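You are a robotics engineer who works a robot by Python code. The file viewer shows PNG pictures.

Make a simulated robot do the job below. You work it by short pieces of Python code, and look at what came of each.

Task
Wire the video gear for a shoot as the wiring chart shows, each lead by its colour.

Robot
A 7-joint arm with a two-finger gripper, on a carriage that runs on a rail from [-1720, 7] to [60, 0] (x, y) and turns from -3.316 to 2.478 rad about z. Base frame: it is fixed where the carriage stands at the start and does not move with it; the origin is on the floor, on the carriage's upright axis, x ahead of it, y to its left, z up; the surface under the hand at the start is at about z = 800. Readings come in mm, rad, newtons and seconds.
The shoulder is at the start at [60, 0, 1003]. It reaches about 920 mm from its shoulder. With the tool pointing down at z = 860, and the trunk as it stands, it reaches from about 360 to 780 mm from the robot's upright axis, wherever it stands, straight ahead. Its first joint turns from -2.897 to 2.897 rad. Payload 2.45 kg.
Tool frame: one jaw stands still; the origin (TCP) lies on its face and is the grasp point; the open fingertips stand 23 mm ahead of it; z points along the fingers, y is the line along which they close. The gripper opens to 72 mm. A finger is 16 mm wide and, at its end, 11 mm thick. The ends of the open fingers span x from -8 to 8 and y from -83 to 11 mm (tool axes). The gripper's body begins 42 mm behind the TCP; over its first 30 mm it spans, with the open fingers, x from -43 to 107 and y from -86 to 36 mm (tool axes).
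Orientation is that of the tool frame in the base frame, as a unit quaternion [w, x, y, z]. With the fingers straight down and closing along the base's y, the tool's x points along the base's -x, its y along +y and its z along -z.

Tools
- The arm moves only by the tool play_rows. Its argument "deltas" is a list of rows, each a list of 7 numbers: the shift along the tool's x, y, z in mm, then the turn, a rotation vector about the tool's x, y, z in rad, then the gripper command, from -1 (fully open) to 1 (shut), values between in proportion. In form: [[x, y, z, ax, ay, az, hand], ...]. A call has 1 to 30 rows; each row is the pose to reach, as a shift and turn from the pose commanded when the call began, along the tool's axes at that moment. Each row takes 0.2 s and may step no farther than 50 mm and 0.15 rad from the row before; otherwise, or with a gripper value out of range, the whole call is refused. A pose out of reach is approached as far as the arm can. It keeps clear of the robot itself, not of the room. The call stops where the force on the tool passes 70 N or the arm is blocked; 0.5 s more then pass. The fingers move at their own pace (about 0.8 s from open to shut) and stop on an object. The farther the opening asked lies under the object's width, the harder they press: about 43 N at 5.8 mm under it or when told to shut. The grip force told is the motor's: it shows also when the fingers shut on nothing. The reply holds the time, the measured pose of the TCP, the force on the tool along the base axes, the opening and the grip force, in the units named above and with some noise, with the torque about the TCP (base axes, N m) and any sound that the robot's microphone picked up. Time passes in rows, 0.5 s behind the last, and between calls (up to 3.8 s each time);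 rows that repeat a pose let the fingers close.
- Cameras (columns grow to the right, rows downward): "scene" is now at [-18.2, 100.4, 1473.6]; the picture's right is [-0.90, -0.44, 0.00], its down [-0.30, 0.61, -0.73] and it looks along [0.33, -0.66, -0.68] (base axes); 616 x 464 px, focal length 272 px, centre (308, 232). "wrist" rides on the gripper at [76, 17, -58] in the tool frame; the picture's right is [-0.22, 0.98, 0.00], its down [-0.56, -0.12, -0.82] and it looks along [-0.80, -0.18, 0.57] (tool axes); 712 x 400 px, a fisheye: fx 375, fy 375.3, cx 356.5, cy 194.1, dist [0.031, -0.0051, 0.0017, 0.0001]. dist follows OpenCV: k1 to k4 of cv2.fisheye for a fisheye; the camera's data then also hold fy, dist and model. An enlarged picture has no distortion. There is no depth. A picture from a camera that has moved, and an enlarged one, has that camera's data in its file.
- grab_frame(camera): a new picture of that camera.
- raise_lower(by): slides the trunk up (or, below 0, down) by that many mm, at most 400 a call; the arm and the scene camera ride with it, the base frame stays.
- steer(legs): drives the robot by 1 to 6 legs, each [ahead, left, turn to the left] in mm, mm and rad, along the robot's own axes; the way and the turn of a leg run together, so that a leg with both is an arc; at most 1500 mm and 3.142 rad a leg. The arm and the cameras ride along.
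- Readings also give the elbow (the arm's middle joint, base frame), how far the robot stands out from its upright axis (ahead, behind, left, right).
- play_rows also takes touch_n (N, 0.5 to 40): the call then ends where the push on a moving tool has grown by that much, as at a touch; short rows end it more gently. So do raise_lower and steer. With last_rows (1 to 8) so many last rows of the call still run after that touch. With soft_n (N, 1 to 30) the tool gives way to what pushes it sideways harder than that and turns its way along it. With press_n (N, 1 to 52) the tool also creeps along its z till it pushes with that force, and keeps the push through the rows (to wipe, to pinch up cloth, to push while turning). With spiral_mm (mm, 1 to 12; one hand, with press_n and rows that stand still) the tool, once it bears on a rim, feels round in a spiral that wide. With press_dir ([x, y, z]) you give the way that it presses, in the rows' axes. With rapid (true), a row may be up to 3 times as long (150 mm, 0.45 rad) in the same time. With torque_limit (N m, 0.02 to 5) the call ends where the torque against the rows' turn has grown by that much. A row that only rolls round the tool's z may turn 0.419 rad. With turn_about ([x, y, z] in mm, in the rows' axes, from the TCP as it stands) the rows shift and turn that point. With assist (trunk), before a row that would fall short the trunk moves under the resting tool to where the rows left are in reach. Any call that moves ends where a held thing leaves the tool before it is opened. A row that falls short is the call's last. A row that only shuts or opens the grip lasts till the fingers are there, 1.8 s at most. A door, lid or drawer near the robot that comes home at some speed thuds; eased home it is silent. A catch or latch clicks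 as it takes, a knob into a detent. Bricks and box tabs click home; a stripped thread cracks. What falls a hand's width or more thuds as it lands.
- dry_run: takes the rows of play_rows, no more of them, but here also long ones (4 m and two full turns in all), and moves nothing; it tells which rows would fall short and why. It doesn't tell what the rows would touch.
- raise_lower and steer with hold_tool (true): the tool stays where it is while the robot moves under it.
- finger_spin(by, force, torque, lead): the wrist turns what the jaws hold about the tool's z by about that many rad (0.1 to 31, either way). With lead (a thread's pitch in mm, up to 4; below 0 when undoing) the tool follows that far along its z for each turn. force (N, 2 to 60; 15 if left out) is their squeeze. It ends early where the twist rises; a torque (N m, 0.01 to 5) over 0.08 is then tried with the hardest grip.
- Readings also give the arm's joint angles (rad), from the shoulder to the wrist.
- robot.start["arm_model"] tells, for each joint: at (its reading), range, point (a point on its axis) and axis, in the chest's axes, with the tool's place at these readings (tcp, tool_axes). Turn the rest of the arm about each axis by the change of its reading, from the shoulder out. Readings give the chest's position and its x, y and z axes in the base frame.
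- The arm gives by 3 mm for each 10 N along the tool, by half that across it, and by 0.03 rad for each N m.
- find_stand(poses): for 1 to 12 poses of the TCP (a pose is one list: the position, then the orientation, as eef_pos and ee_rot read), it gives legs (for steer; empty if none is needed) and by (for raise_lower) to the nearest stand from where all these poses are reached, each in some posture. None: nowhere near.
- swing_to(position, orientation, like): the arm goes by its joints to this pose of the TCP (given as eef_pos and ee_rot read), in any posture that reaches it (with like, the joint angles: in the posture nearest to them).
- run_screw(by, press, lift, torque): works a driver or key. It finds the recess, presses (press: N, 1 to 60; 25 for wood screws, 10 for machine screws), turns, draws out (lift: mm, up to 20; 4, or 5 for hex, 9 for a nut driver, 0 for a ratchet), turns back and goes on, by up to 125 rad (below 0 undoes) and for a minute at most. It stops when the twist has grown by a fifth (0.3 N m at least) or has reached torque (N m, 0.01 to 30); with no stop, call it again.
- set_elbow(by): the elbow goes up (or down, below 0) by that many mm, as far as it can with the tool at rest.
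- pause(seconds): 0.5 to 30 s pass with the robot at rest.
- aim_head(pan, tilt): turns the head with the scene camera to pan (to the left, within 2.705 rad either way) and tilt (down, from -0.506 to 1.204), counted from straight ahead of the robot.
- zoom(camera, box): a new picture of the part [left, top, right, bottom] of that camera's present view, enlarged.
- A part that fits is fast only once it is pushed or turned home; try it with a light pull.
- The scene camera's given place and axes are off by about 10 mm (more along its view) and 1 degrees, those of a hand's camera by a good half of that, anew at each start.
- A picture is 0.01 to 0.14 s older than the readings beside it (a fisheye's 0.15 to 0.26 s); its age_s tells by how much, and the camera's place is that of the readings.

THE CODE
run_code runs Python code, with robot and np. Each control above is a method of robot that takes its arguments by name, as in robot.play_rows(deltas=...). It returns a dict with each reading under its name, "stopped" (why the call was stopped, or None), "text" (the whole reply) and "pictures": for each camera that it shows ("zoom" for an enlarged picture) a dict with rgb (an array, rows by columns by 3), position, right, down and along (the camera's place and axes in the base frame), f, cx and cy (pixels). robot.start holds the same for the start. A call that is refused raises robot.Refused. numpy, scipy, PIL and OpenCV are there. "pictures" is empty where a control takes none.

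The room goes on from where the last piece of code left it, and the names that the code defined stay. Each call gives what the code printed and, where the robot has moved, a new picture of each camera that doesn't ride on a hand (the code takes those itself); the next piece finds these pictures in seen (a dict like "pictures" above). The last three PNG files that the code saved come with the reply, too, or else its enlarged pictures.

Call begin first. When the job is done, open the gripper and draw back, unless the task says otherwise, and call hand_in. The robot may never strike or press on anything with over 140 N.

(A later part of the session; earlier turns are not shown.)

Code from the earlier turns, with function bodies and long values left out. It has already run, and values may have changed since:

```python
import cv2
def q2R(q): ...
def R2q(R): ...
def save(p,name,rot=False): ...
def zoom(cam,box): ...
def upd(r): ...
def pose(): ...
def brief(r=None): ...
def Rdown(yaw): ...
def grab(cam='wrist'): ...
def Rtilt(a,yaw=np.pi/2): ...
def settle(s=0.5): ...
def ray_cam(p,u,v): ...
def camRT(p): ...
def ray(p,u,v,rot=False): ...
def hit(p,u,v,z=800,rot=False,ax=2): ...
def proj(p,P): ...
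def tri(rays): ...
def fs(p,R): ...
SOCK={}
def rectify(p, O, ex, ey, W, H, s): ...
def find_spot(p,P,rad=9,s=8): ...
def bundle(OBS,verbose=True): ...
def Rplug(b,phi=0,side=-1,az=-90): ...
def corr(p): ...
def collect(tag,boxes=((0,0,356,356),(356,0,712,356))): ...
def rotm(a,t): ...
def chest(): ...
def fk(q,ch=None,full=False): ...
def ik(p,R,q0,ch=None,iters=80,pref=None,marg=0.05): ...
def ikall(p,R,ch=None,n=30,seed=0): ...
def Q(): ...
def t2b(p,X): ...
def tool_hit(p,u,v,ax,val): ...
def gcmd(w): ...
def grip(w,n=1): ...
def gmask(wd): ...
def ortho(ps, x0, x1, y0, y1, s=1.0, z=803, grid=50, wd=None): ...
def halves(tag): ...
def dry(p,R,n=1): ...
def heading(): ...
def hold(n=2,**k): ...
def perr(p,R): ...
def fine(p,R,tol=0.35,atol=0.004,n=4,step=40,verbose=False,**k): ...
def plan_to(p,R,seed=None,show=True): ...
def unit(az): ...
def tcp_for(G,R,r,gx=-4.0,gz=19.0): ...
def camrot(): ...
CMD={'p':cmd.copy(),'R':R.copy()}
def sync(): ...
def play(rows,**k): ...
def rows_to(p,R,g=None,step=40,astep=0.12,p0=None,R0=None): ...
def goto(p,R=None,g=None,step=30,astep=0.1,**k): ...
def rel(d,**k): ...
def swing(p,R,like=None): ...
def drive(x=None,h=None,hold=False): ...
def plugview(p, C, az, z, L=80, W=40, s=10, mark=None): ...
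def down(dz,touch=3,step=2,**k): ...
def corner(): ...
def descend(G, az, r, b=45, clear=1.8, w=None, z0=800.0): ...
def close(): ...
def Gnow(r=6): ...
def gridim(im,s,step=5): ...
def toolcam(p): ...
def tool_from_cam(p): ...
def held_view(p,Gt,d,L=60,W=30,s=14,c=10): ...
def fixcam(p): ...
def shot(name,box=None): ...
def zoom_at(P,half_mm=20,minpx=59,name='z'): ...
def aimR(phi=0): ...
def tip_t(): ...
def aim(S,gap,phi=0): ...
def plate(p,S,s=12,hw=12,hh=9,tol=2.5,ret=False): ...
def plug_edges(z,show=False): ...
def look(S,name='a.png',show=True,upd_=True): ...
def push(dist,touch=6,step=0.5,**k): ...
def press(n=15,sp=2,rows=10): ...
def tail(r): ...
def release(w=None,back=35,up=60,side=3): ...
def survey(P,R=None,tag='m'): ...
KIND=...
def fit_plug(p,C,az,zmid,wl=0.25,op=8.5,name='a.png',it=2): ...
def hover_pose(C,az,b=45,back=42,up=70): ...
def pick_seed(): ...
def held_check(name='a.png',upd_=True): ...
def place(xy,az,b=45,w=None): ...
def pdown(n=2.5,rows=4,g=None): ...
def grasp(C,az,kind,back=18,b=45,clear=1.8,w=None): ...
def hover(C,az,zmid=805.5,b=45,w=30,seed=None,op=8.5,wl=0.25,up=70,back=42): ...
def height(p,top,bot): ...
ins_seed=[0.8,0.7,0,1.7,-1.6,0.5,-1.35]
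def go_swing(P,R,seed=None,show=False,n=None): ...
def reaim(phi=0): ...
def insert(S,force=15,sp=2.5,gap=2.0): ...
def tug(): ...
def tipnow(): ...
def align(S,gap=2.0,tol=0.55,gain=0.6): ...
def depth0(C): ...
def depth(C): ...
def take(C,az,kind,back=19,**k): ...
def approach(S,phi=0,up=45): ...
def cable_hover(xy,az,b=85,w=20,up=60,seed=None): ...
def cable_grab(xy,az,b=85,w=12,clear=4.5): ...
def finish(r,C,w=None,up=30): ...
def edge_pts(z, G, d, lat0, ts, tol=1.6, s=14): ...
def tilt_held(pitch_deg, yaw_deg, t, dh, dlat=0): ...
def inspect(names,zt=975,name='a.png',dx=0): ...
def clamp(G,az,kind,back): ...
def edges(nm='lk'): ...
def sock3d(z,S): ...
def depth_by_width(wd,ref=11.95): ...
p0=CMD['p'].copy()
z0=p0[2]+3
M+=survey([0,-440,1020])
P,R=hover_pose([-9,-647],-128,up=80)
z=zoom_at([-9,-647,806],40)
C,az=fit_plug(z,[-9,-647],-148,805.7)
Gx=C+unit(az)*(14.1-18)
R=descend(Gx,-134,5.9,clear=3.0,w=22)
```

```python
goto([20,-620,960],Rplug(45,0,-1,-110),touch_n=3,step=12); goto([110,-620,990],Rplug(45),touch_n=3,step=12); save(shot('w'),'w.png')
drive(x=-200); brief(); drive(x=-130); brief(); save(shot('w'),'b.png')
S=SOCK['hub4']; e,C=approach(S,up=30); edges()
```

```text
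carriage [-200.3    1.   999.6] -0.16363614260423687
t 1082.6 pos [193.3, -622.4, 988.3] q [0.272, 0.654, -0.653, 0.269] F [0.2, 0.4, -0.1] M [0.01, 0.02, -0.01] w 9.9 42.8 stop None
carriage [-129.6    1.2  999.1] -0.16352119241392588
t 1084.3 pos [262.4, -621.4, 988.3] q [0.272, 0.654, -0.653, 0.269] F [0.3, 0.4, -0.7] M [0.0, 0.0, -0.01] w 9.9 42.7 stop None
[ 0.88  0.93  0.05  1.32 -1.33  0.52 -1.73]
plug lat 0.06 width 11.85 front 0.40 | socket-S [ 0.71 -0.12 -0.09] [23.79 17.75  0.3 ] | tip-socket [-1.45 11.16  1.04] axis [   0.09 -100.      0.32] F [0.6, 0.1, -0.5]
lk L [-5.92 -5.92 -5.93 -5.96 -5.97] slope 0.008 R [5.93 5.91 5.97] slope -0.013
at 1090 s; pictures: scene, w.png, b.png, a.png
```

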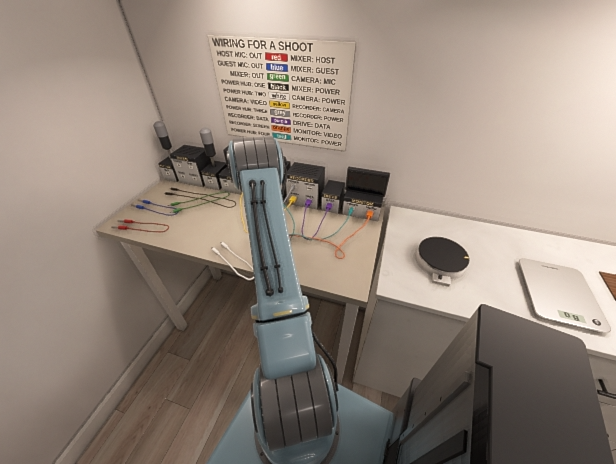

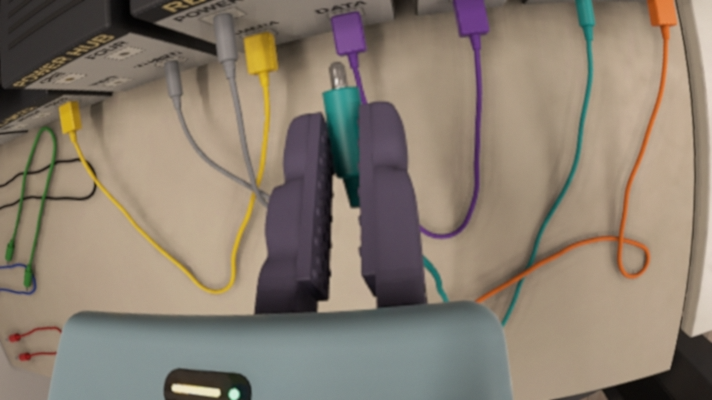

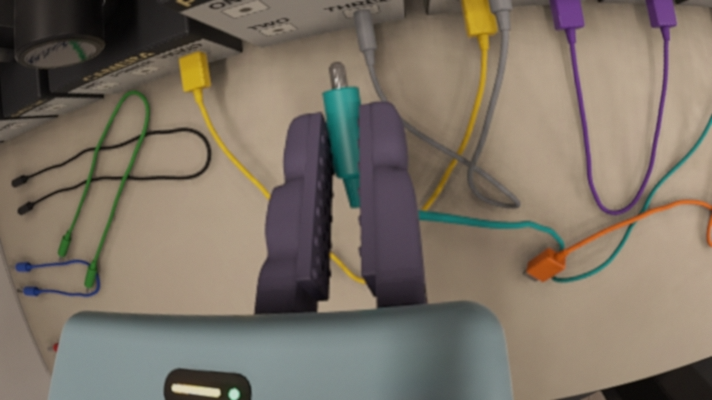

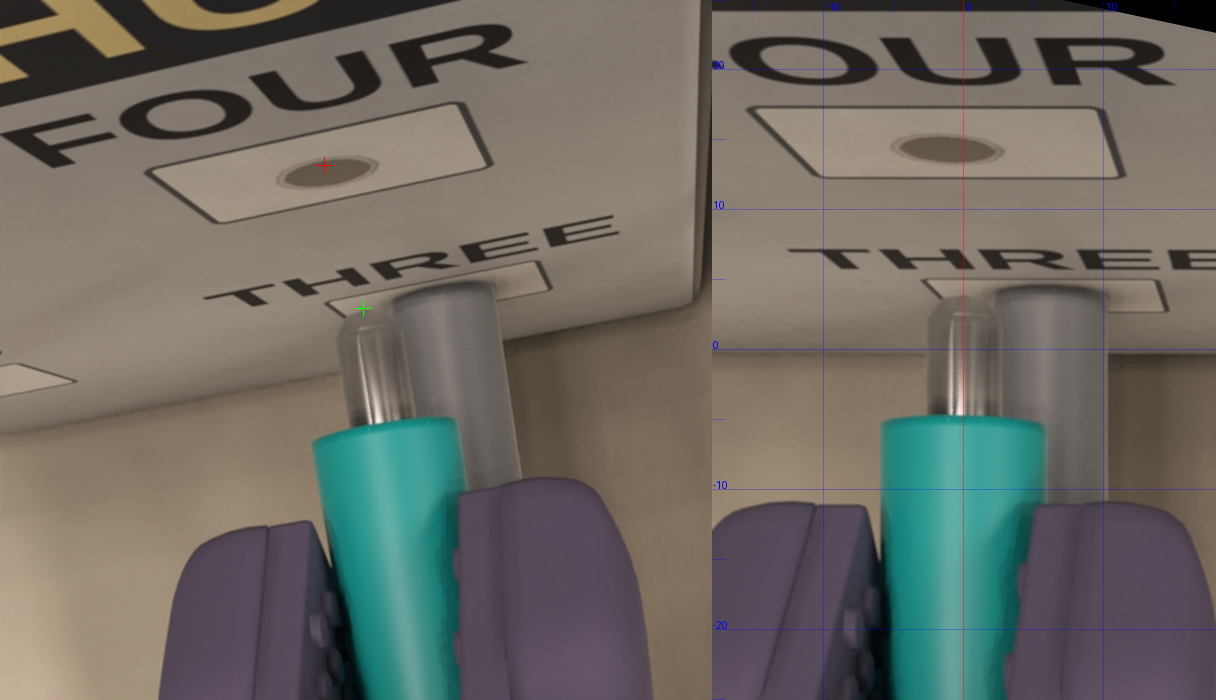

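```python
depth_by_width(11.87)
r,C=insert(S)
if finish(r,C):
    M=survey([230,-560,1060]); drive(x=-300); M+=survey([40,-490,1020]); 
    save(ortho(M,-200,400,-760,-320,2),'c.png')
```

```text
height corrected by -0.80
plug lat -0.14 width 11.93 front 0.51 | socket-S [ 0.71 -0.15 -0.08] [23.79 17.75  0.3 ] | tip-socket [-1.3  11.08  0.33] axis [   0.09 -100.      0.32] F [0.4, -1.5, -0.5]
plug lat -0.01 width 11.94 front 0.43 | socket-S [ 2.11 -0.28 -1.01] [23.79 17.85  0.27] | tip-socket [-0.22  7.52  0.02] axis [   0.05 -100.      0.18] F [0.0, 0.2, -1.1]
   e [ 0.54  7.45 -0.34]
stale pose? [ 2.28  5.02 -0.35]
   e [-2.    1.11  1.74]
   e [-0.16  4.49  0.15]
   e [ 0.27  1.07 -1.15]
   e [ 0.62  2.68 -0.91]
   e [ 0.33  1.05 -0.24]
before [ 0.33  1.05 -0.24]
touched [-0.43  0.49  0.23] ['ft_force: [-1.3, 0.4, 1.3]', 'moment: [-0.02, -0.01, -0.03]', 'gripper_width: 9.9', 'gripper_force: 43.1', "stopped in row 3: the force on the tool changed by as much as was asked; the commanded pose now lies on the row's line, as far along as the tool got"]
['ft_force: [-0.4, 4.1, 2.0]', 'mean force: [-1.48, 6.93, 0.72]', 'moment: [-0.01, 0.0, -0.05]', 'gripper_width: 9.9', 'gripper_force: 42.4', 'the tool went since the first touch: [-0.2, -7.4, 1.1]', 'heard: snap', 'stopped in row 10: it sank and bears again, or is held from two sides; the commanded pose is now the measured one']
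depth [-0.85 -9.4  -1.18]
pull -3.1 N, gave 0.10 mm
seated True
t 1111.4 pos [258.8, -673.5, 972.0] q [0.261, 0.662, -0.653, 0.258] F [0.4, 0.4, 0.0] M [0.03, -0.03, -0.03] w 21.1 0.0 stop None
carriage [-298.     1.3  999.2] -0.16575694984569025
at 1119 s; pictures: scene, a.png, c.png
```

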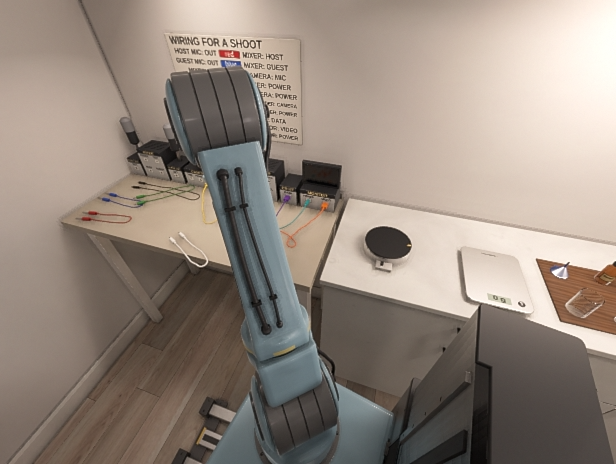

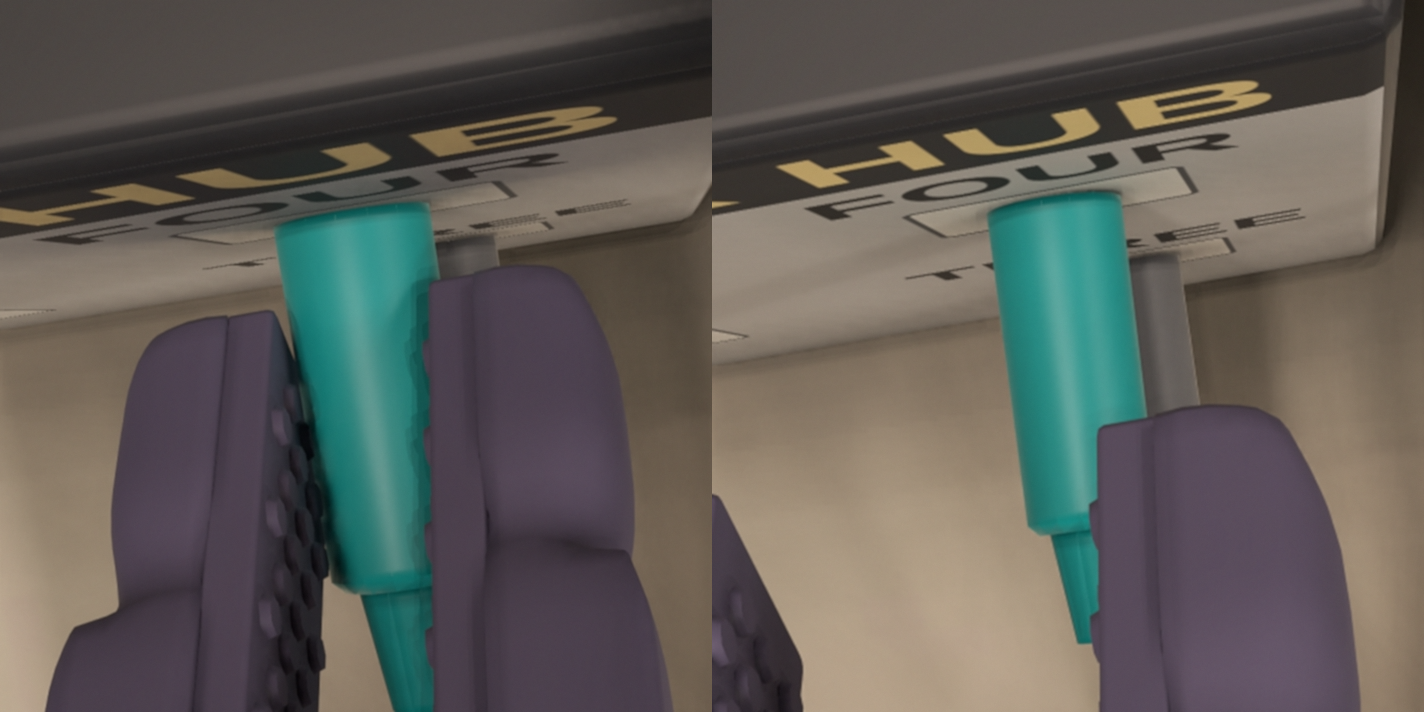

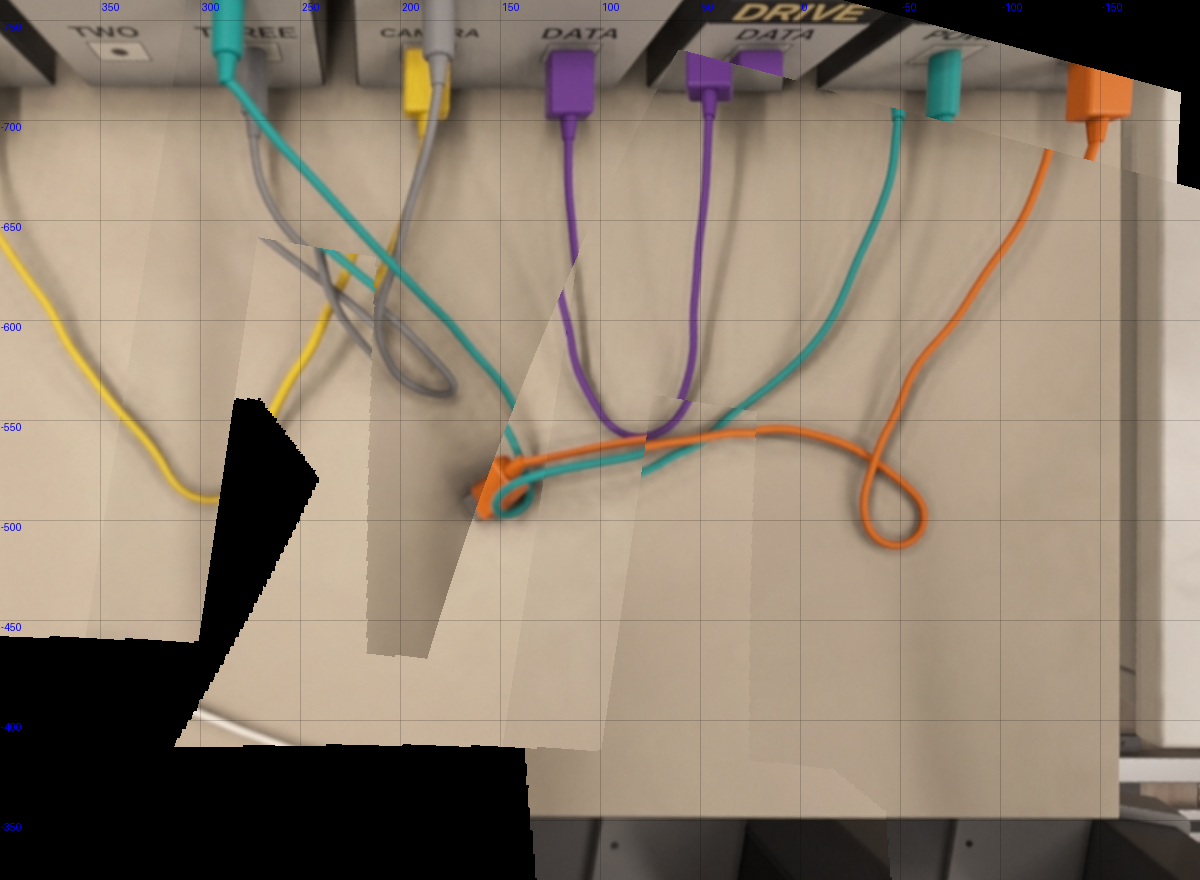

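```python
ims=[]; V=[]
for P in ([185,-490,930],[70,-500,930],[130,-440,940]):
    goto(P,Rplug(45)); settle(); z=zoom_at([140,-520,815],55); V.append(z); ims.append(cv2.resize(z['rgb'],(600,600),interpolation=cv2.INTER_AREA))
save(np.hstack(ims),'a.png')
```

```text
at 1125 s; pictures: scene, a.png
```

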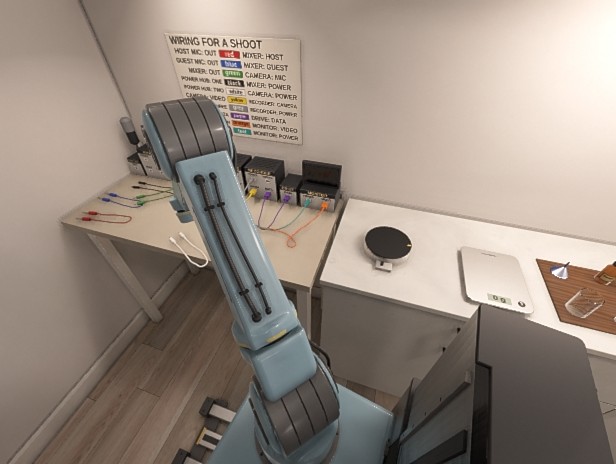

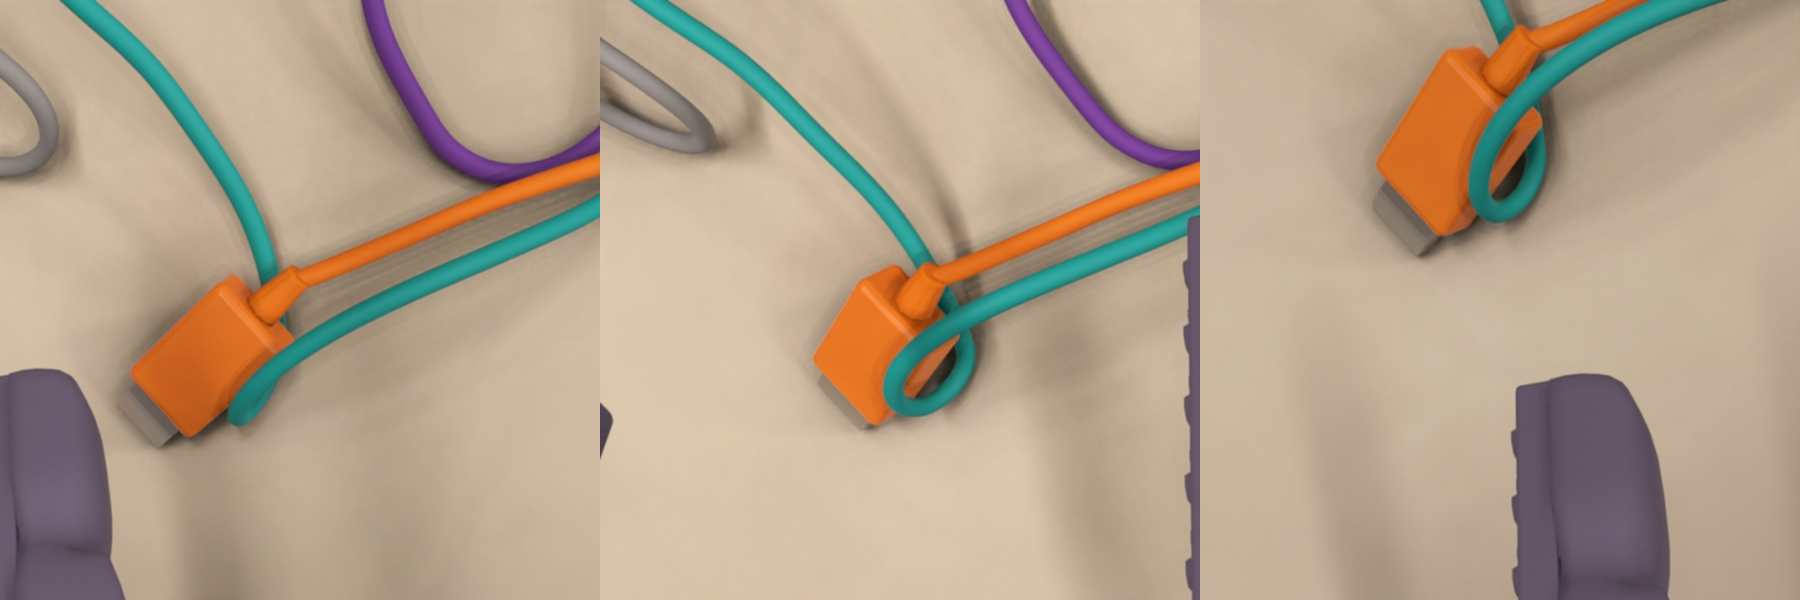

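```python
goto([-10,-480,930],Rplug(45)); settle(); a=zoom_at([10,-545,808],60)
goto([-10,-540,930],Rplug(45)); settle(); b=zoom_at([10,-545,808],60)
goto([60,-500,930],Rplug(45)); settle(); c=zoom_at([10,-545,808],60)
save(np.hstack([ortho([p],-40,70,-600,-490,4,z=808,grid=10,wd=False) for p in (a,b,c)]),'a.png')
print(a['position'],b['position'],c['position'])
```

```text
[ -26.33 -492.9  1034.29] [ -25.83 -555.43 1031.35] [  43.02 -515.29 1034.05]
at 1130 s; pictures: scene, a.png
```

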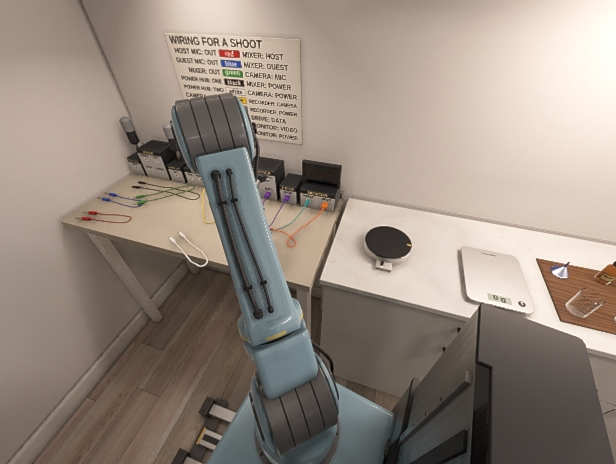

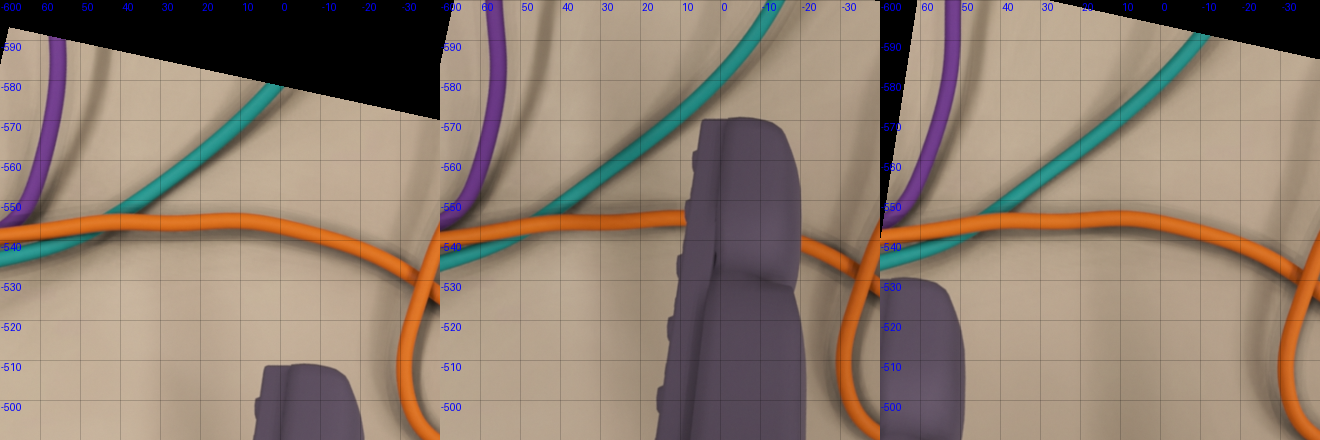

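```python
import inspect as _insp
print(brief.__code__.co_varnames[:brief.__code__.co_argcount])
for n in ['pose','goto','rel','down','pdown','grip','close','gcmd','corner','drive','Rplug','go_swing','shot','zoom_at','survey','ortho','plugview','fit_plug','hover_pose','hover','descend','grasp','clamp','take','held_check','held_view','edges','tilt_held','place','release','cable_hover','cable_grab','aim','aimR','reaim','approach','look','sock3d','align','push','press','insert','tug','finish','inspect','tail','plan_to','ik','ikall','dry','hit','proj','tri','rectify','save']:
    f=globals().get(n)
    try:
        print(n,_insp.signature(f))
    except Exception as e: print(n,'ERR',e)
print(KIND); print(SOCK)
print(pose())
```

```text
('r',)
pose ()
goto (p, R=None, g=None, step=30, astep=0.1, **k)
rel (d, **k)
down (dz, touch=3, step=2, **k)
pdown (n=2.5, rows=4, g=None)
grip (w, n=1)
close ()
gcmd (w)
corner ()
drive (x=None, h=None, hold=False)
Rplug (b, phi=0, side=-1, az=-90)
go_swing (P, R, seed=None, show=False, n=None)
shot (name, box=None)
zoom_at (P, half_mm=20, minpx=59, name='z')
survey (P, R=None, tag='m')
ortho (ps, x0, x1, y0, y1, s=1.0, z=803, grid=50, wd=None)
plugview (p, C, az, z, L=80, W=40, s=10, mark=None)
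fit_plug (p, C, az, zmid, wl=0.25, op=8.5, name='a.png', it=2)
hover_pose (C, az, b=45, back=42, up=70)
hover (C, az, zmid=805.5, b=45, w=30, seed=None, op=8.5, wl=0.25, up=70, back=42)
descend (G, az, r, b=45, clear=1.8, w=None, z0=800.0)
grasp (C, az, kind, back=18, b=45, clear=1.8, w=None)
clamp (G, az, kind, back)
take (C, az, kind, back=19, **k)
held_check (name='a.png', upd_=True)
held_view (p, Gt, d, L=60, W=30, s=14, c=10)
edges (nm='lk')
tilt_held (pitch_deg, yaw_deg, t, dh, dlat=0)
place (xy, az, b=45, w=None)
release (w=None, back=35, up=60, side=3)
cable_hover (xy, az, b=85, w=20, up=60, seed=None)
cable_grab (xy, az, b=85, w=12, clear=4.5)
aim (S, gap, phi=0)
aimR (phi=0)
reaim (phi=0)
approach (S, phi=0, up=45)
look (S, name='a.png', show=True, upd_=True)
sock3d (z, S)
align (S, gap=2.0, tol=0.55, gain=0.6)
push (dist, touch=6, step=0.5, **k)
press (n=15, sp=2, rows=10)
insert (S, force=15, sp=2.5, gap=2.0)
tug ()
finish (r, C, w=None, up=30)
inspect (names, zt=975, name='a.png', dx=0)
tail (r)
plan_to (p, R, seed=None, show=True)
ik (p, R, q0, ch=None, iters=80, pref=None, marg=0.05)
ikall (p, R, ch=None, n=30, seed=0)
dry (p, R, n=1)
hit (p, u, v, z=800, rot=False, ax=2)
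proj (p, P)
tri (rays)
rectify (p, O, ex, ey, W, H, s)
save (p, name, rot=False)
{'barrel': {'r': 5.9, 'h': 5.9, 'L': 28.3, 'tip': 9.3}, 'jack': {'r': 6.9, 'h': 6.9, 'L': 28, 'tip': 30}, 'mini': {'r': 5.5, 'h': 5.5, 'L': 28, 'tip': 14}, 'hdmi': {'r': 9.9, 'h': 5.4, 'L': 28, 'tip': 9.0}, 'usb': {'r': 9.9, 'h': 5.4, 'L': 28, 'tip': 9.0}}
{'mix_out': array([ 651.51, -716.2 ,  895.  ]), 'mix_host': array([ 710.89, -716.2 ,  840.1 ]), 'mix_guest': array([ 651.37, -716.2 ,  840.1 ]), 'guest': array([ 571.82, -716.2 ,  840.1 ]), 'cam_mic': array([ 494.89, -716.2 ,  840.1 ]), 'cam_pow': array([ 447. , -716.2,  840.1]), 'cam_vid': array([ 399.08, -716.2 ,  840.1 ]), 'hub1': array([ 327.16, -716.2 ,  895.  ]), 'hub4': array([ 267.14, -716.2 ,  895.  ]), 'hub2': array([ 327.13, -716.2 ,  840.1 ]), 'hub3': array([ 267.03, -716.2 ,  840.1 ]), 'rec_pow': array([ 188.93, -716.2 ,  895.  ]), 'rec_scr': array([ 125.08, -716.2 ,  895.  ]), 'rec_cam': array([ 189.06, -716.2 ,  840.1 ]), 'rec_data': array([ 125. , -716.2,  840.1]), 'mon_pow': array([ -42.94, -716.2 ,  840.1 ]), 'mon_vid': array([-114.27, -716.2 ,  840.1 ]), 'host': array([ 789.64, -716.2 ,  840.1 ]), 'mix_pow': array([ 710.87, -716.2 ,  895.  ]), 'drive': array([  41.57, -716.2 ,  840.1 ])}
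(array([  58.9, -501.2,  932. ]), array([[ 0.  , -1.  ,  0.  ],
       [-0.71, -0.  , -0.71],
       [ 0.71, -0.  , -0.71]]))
at 1130 s; pictures: none, as the robot has not moved
```

```python
p=robot.grab_frame(camera='wrist')['pictures']['wrist']; save(p,'a.png')
s=robot.grab_frame(camera='scene')['pictures']['scene']; save(s,'b.png')
ortho([p],-150,300,-720,-380,2.0)
import os; print(os.listdir('.'))
```

```text
['f12.png', 'now.json', '.link', '.new', 'a.png', 'f72.png', '.mark', 'c.png', 'h.png', 'w.png', '.shown', 'printed.txt', 'f40.png', 'pics', 'b.png']
at 1130 s; pictures: a.png, b.png
```

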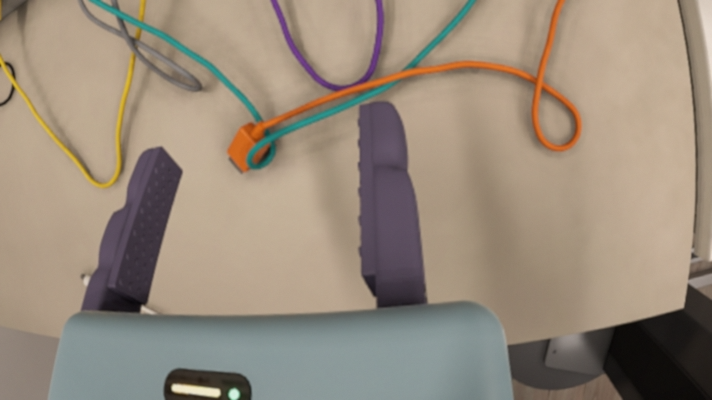

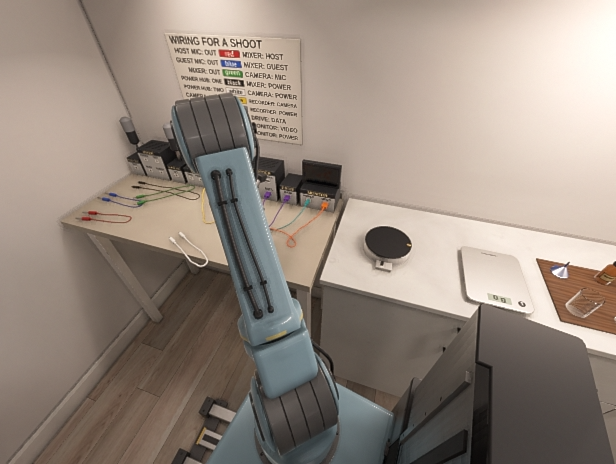

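```python
print(ins_seed)
z=zoom_at([140,-520,806],45); save(z,'a.png')
```

```text
[0.8, 0.7, 0, 1.7, -1.6, 0.5, -1.35]
at 1130 s; pictures: a.png
```

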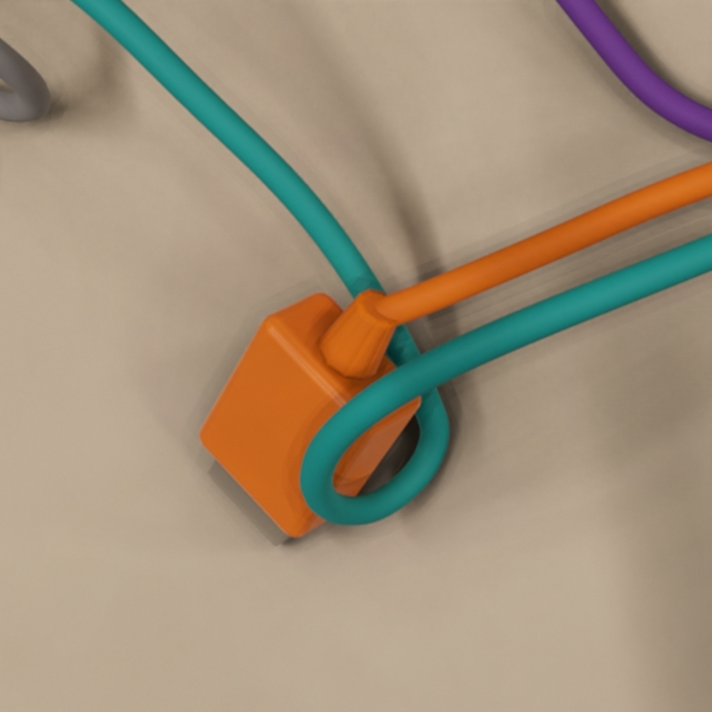

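```python
ps=halves('m'); save(ortho(ps,-150,300,-720,-380,2.0),'a.png')
R=cable_hover([5,-545],0,seed=pick_seed())
import shutil; shutil.copy('a.png','b.png'); save(ortho(ps,-150,300,-720,-380,2.0),'a.png')
```

```text
q [ 0.77  0.76 -0.39  1.45 -2.4  -1.15 -1.15]
at 1137 s; pictures: scene, b.png, a.png
```

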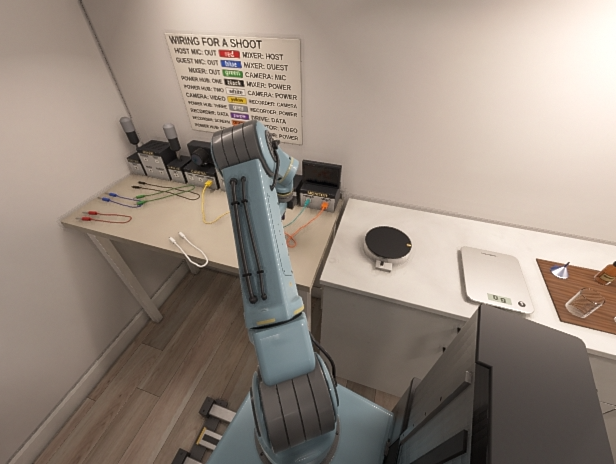

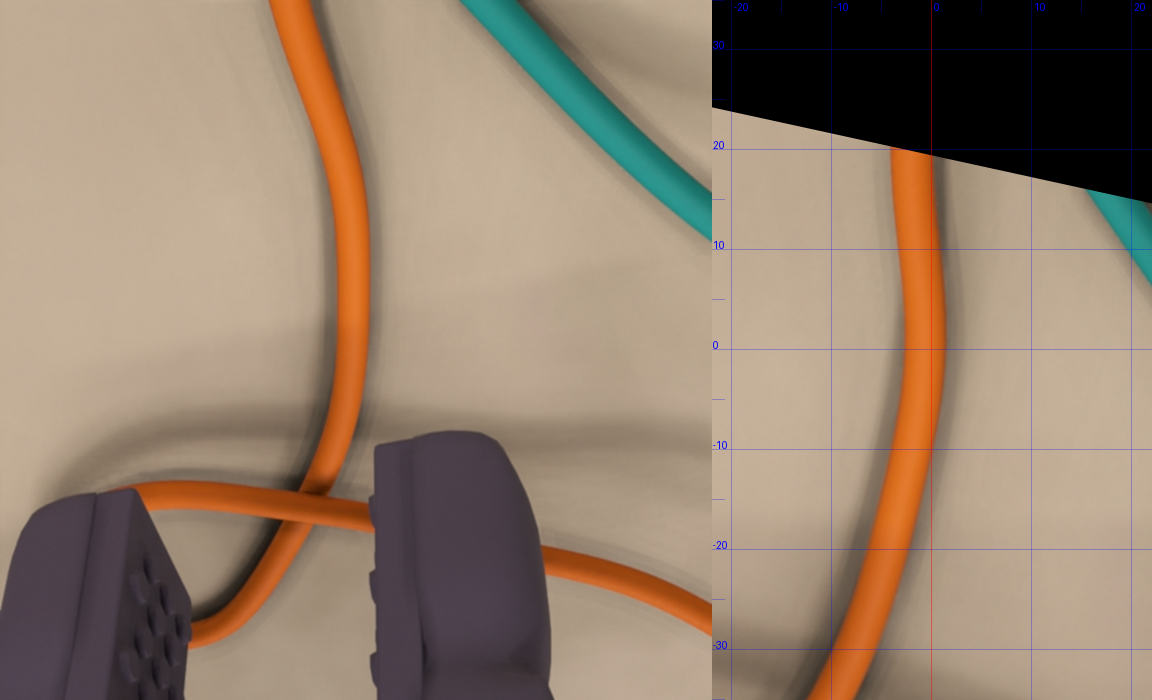

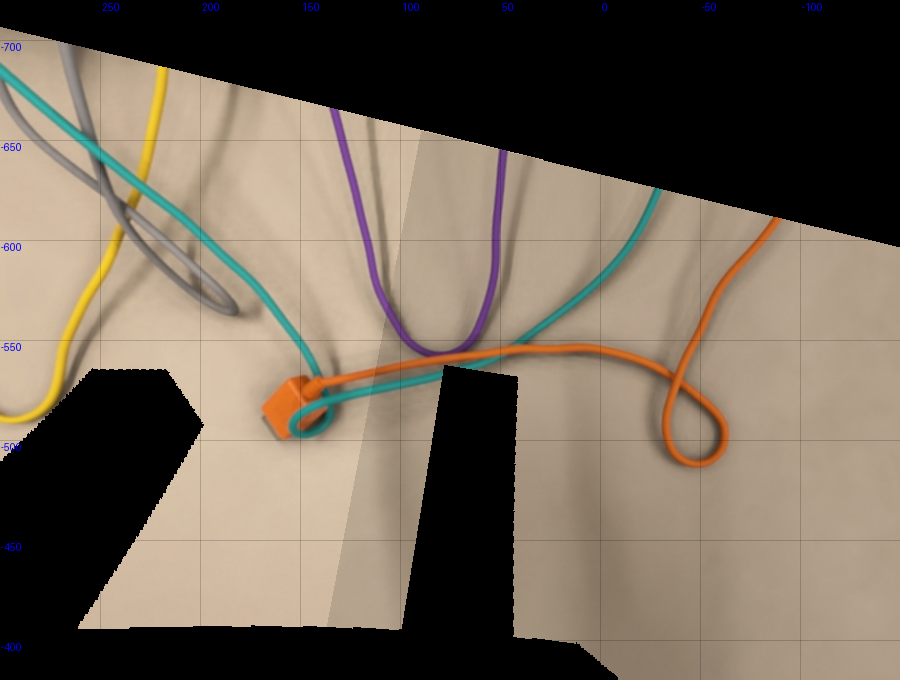

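```python
cable_grab([4,-544.3],0)
r=rel([0,0,15],step=4,touch_n=4); brief(r)
r=rel([0,0,35],step=8,touch_n=4); brief(r)
settle(); save(shot('w'),'a.png')
```

```text
touch [  -3.35 -548.39  800.79]
[  -3.39 -548.29  800.8 ]
t 1144.3 pos [3.0, -548.0, 824.4] q [0.0, 0.999, -0.001, 0.042] F [-1.3, 3.1, 2.4] M [0.02, 0.02, -0.01] w 1.9 42.9 stop None
t 1145.5 pos [2.4, -549.8, 838.3] q [0.0, 0.999, 0.0, 0.042] F [-0.4, -0.4, 0.1] M [0.0, -0.05, -0.01] w 1.9 42.7 stop None
t 1147.3 pos [3.4, -549.9, 873.6] q [0.0, 0.999, 0.0, 0.042] F [-0.7, 1.2, 0.7] M [0.01, -0.02, -0.02] w 1.9 43.5 stop None
at 1148 s; pictures: scene, a.png
```

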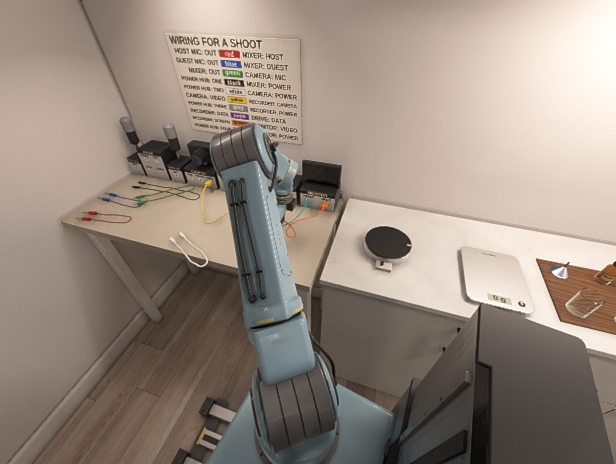

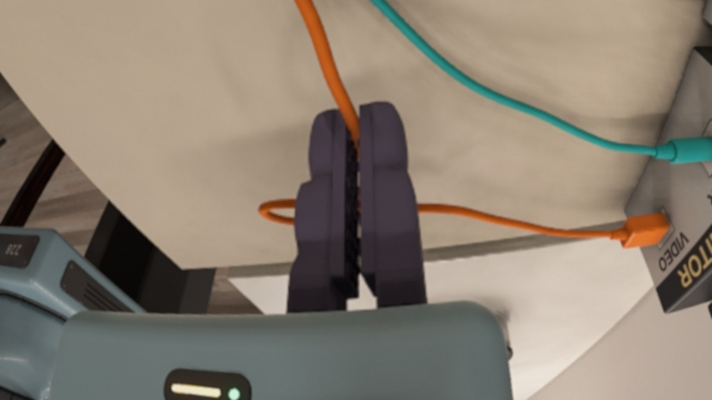

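```python
R=Rplug(65,0,-1,0)
r=goto([30,-535,935],R,step=10,touch_n=4); brief(r)
r=goto([75,-515,975],R,step=10,touch_n=4); brief(r)
settle(); save(shot('w'),'a.png')
```

```text
t 1151.0 pos [29.9, -535.1, 934.4] q [0.001, 0.976, -0.001, 0.216] F [-0.1, -0.6, -0.2] M [0.02, 0.02, 0.01] w 1.9 43.3 stop None
t 1154.0 pos [75.4, -515.1, 975.1] q [0.001, 0.976, -0.001, 0.216] F [-0.7, -1.4, -0.8] M [0.0, -0.01, 0.04] w 1.9 42.9 stop None
at 1155 s; pictures: scene, a.png
```

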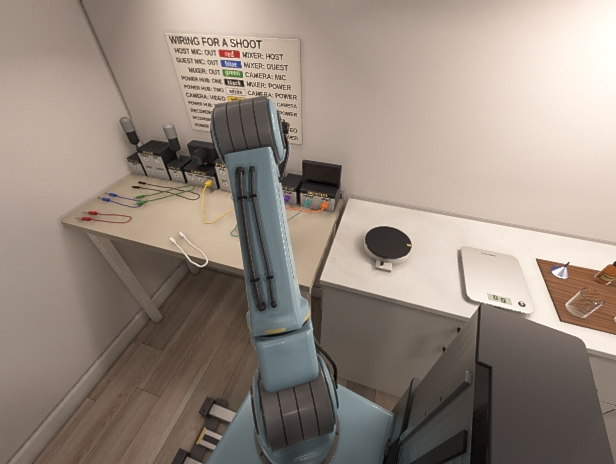

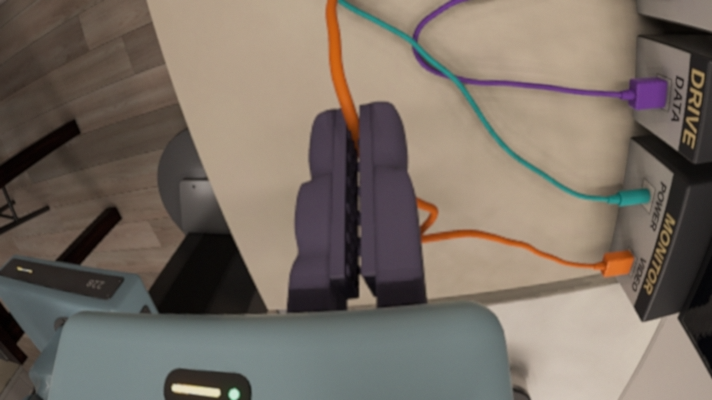

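```python
R=Rplug(35,0,-1,0)
r=goto([75,-515,970],R,step=10,touch_n=4); brief(r)
settle(); save(shot('w'),'a.png')
```

```text
t 1157.3 pos [74.4, -514.7, 969.0] q [-0.002, 0.886, 0.001, 0.463] F [0.6, -0.6, -0.5] M [-0.03, -0.01, -0.02] w 1.9 42.8 stop None
at 1158 s; pictures: scene, a.png
```

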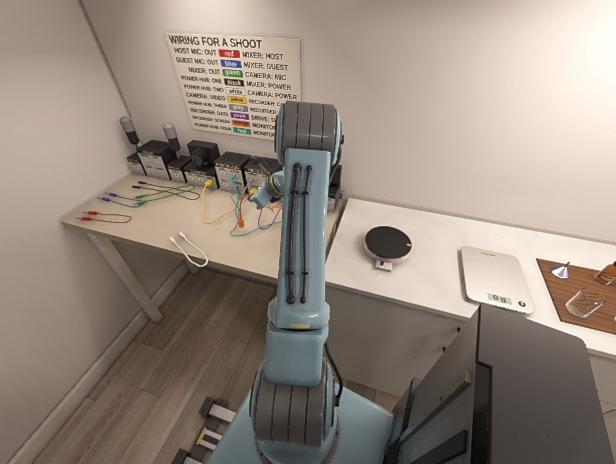

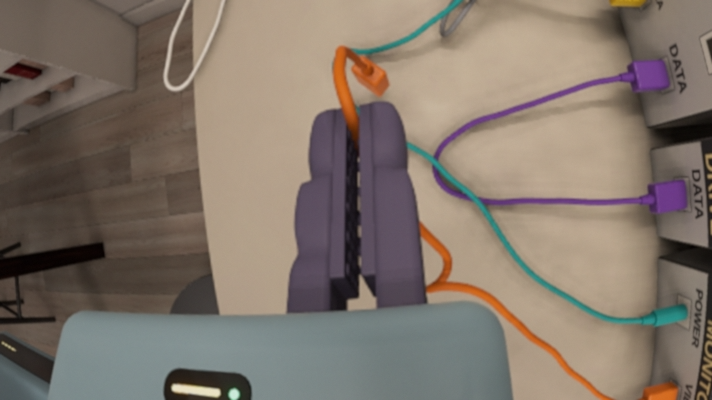

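```python
z1=robot.zoom(camera='scene',box=[200,160,320,260])['pictures']['zoom']; save(z1,'a.png')
z2=shot('z',[290,0,470,180]); save(z2,'b.png')
```

```text
at 1158 s; pictures: a.png, b.png
```

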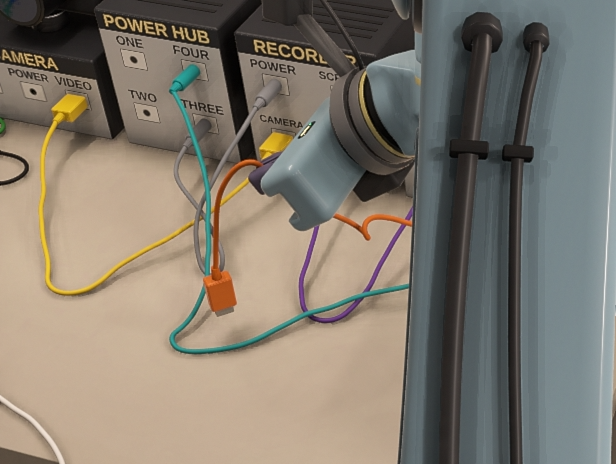

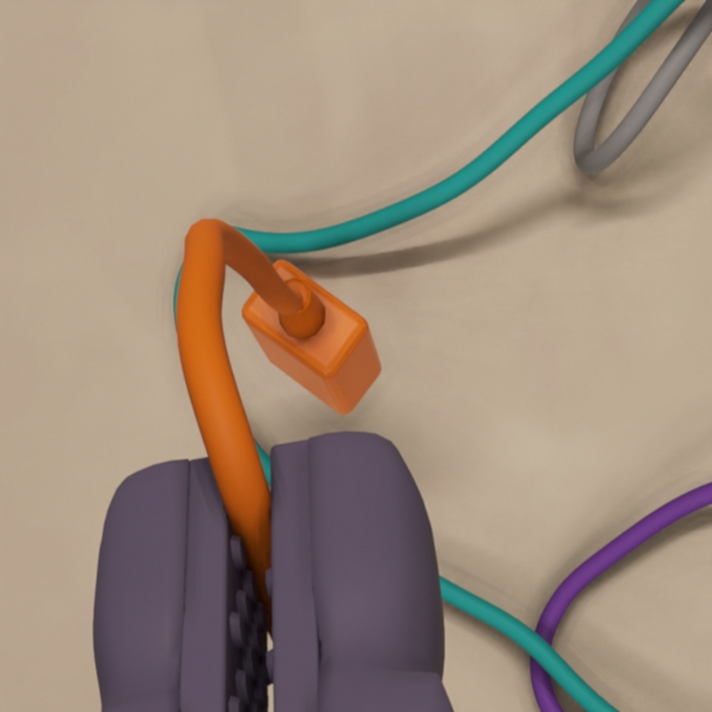

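```python
P,e=tri([ray(z1,218,276),ray(z2,300,318)]); print(P,e)
a=hit(z2,245,310,P[2]); b=hit(z2,330,375,P[2]); print(a,b,np.linalg.norm(a-b),np.degrees(np.arctan2(*(b-a)[[1,0]])))
ps=halves('m'); save(ortho(ps,-150,300,-720,-340,2.0,wd=2),'a.png')
```

```text
[ 140.47 -509.49  857.76] [2.3117670926760043, 2.311846468075421]
[ 145.81 -499.83  857.76] [ 132.65 -512.47  857.76] 18.249769198120696 -136.16708588053424
at 1158 s; pictures: a.png
```

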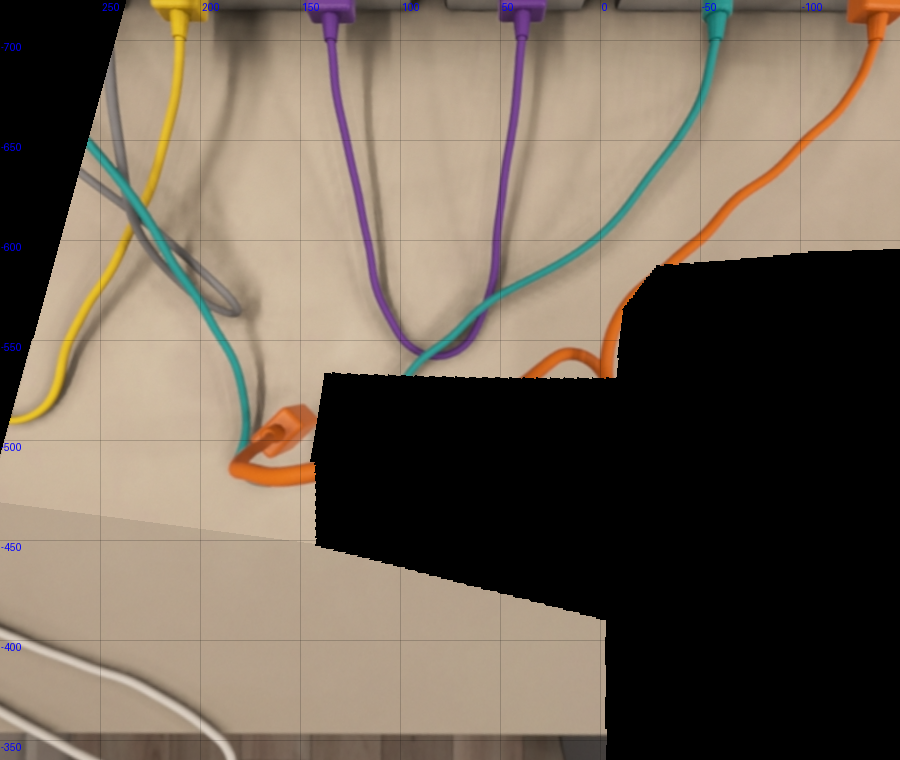

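```python
r=goto([5,-470,972],R,step=8,touch_n=4); settle(1.5)
r=goto([5,-470,948],R,step=4,touch_n=4); settle(0.5)
r=goto([-20,-458,935],Rplug(40,0,-1,0),step=4,astep=0.03,touch_n=4); settle(0.5)
save(shot('w'),'a.png')
r=goto([-45,-450,900],Rplug(50,0,-1,0),step=4,astep=0.03,touch_n=4); settle(0.5)
save(shot('w'),'b.png')
```

```text
at 1171 s; pictures: scene, a.png, b.png
```

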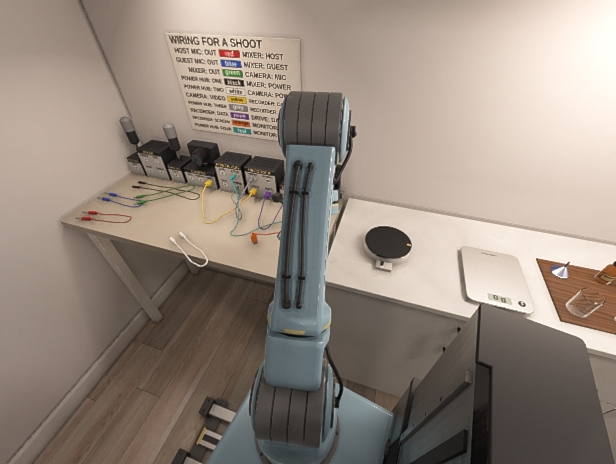

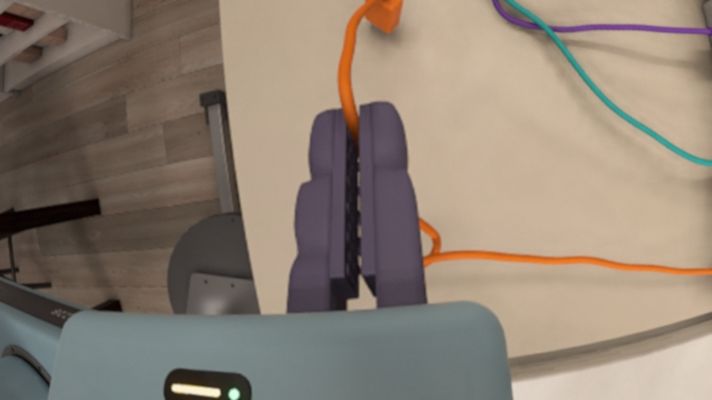

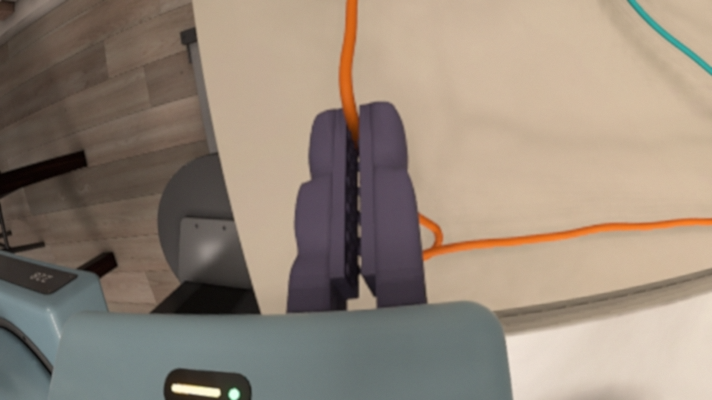

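```python
z1=robot.zoom(camera='scene',box=[220,200,310,268])['pictures']['zoom']; save(z1,'a.png')
```

```text
at 1171 s; pictures: a.png
```

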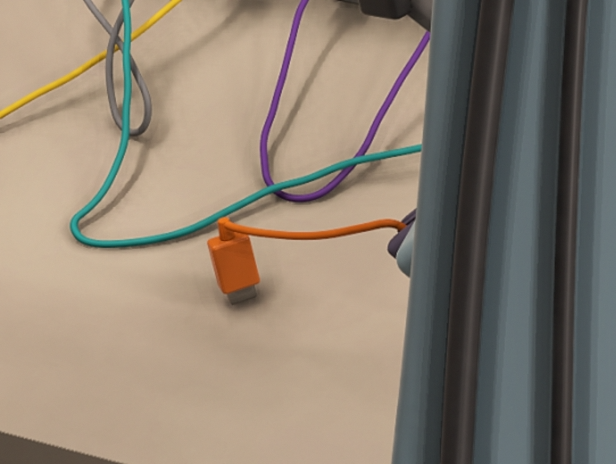

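```python
r=goto([-65,-438,892],Rplug(58,0,-1,0),step=2,astep=0.03,touch_n=4); settle(0.5)
z1=robot.zoom(camera='scene',box=[220,200,310,268])['pictures']['zoom']; save(z1,'a.png')
r=goto([-82,-430,868],Rplug(66,0,-1,0),step=2,astep=0.03,touch_n=4); settle(0.5)
z1=robot.zoom(camera='scene',box=[220,200,310,268])['pictures']['zoom']; save(z1,'b.png')
```

```text
at 1179 s; pictures: scene, a.png, b.png
```

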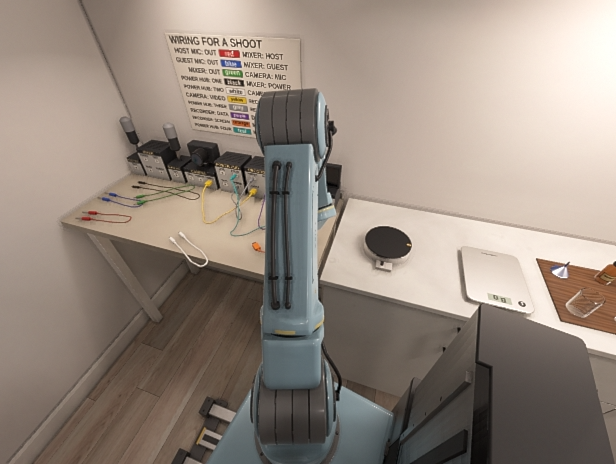

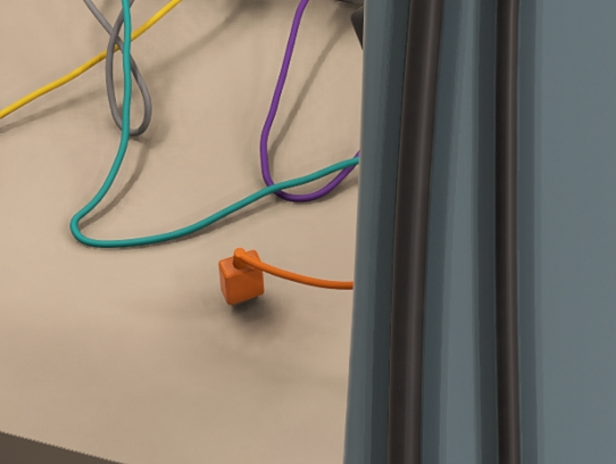

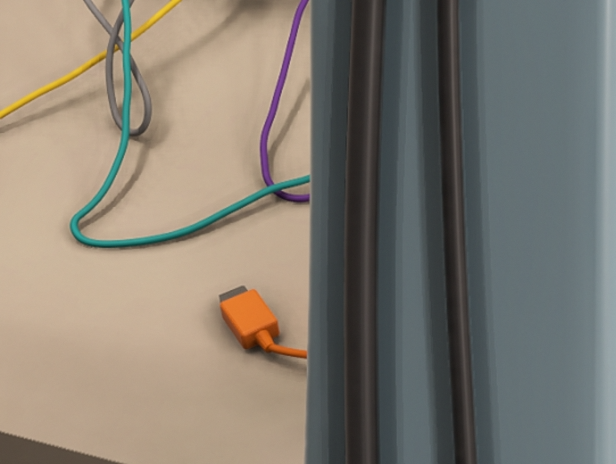

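```python
r=goto([-84,-440,832],Rplug(78,0,-1,0),step=4,astep=0.04,touch_n=4); brief(r)
grip(14); rel([0,-3,0]); r=rel([0,0,30],step=6); r=rel([10,0,70],step=20)
goto([-10,-450,930],Rplug(45,0,-1,-20)); settle()
ps=halves('m'); save(ortho(ps,-150,300,-720,-340,2.0,wd=14),'a.png'); save(shot('w'),'b.png')
```

```text
t 1181.3 pos [-84.1, -442.2, 831.0] q [-0.002, 0.994, 0.002, 0.105] F [-0.1, 0.2, -0.3] M [0.01, 0.03, -0.02] w 1.9 42.6 stop None
at 1188 s; pictures: scene, a.png, b.png
```

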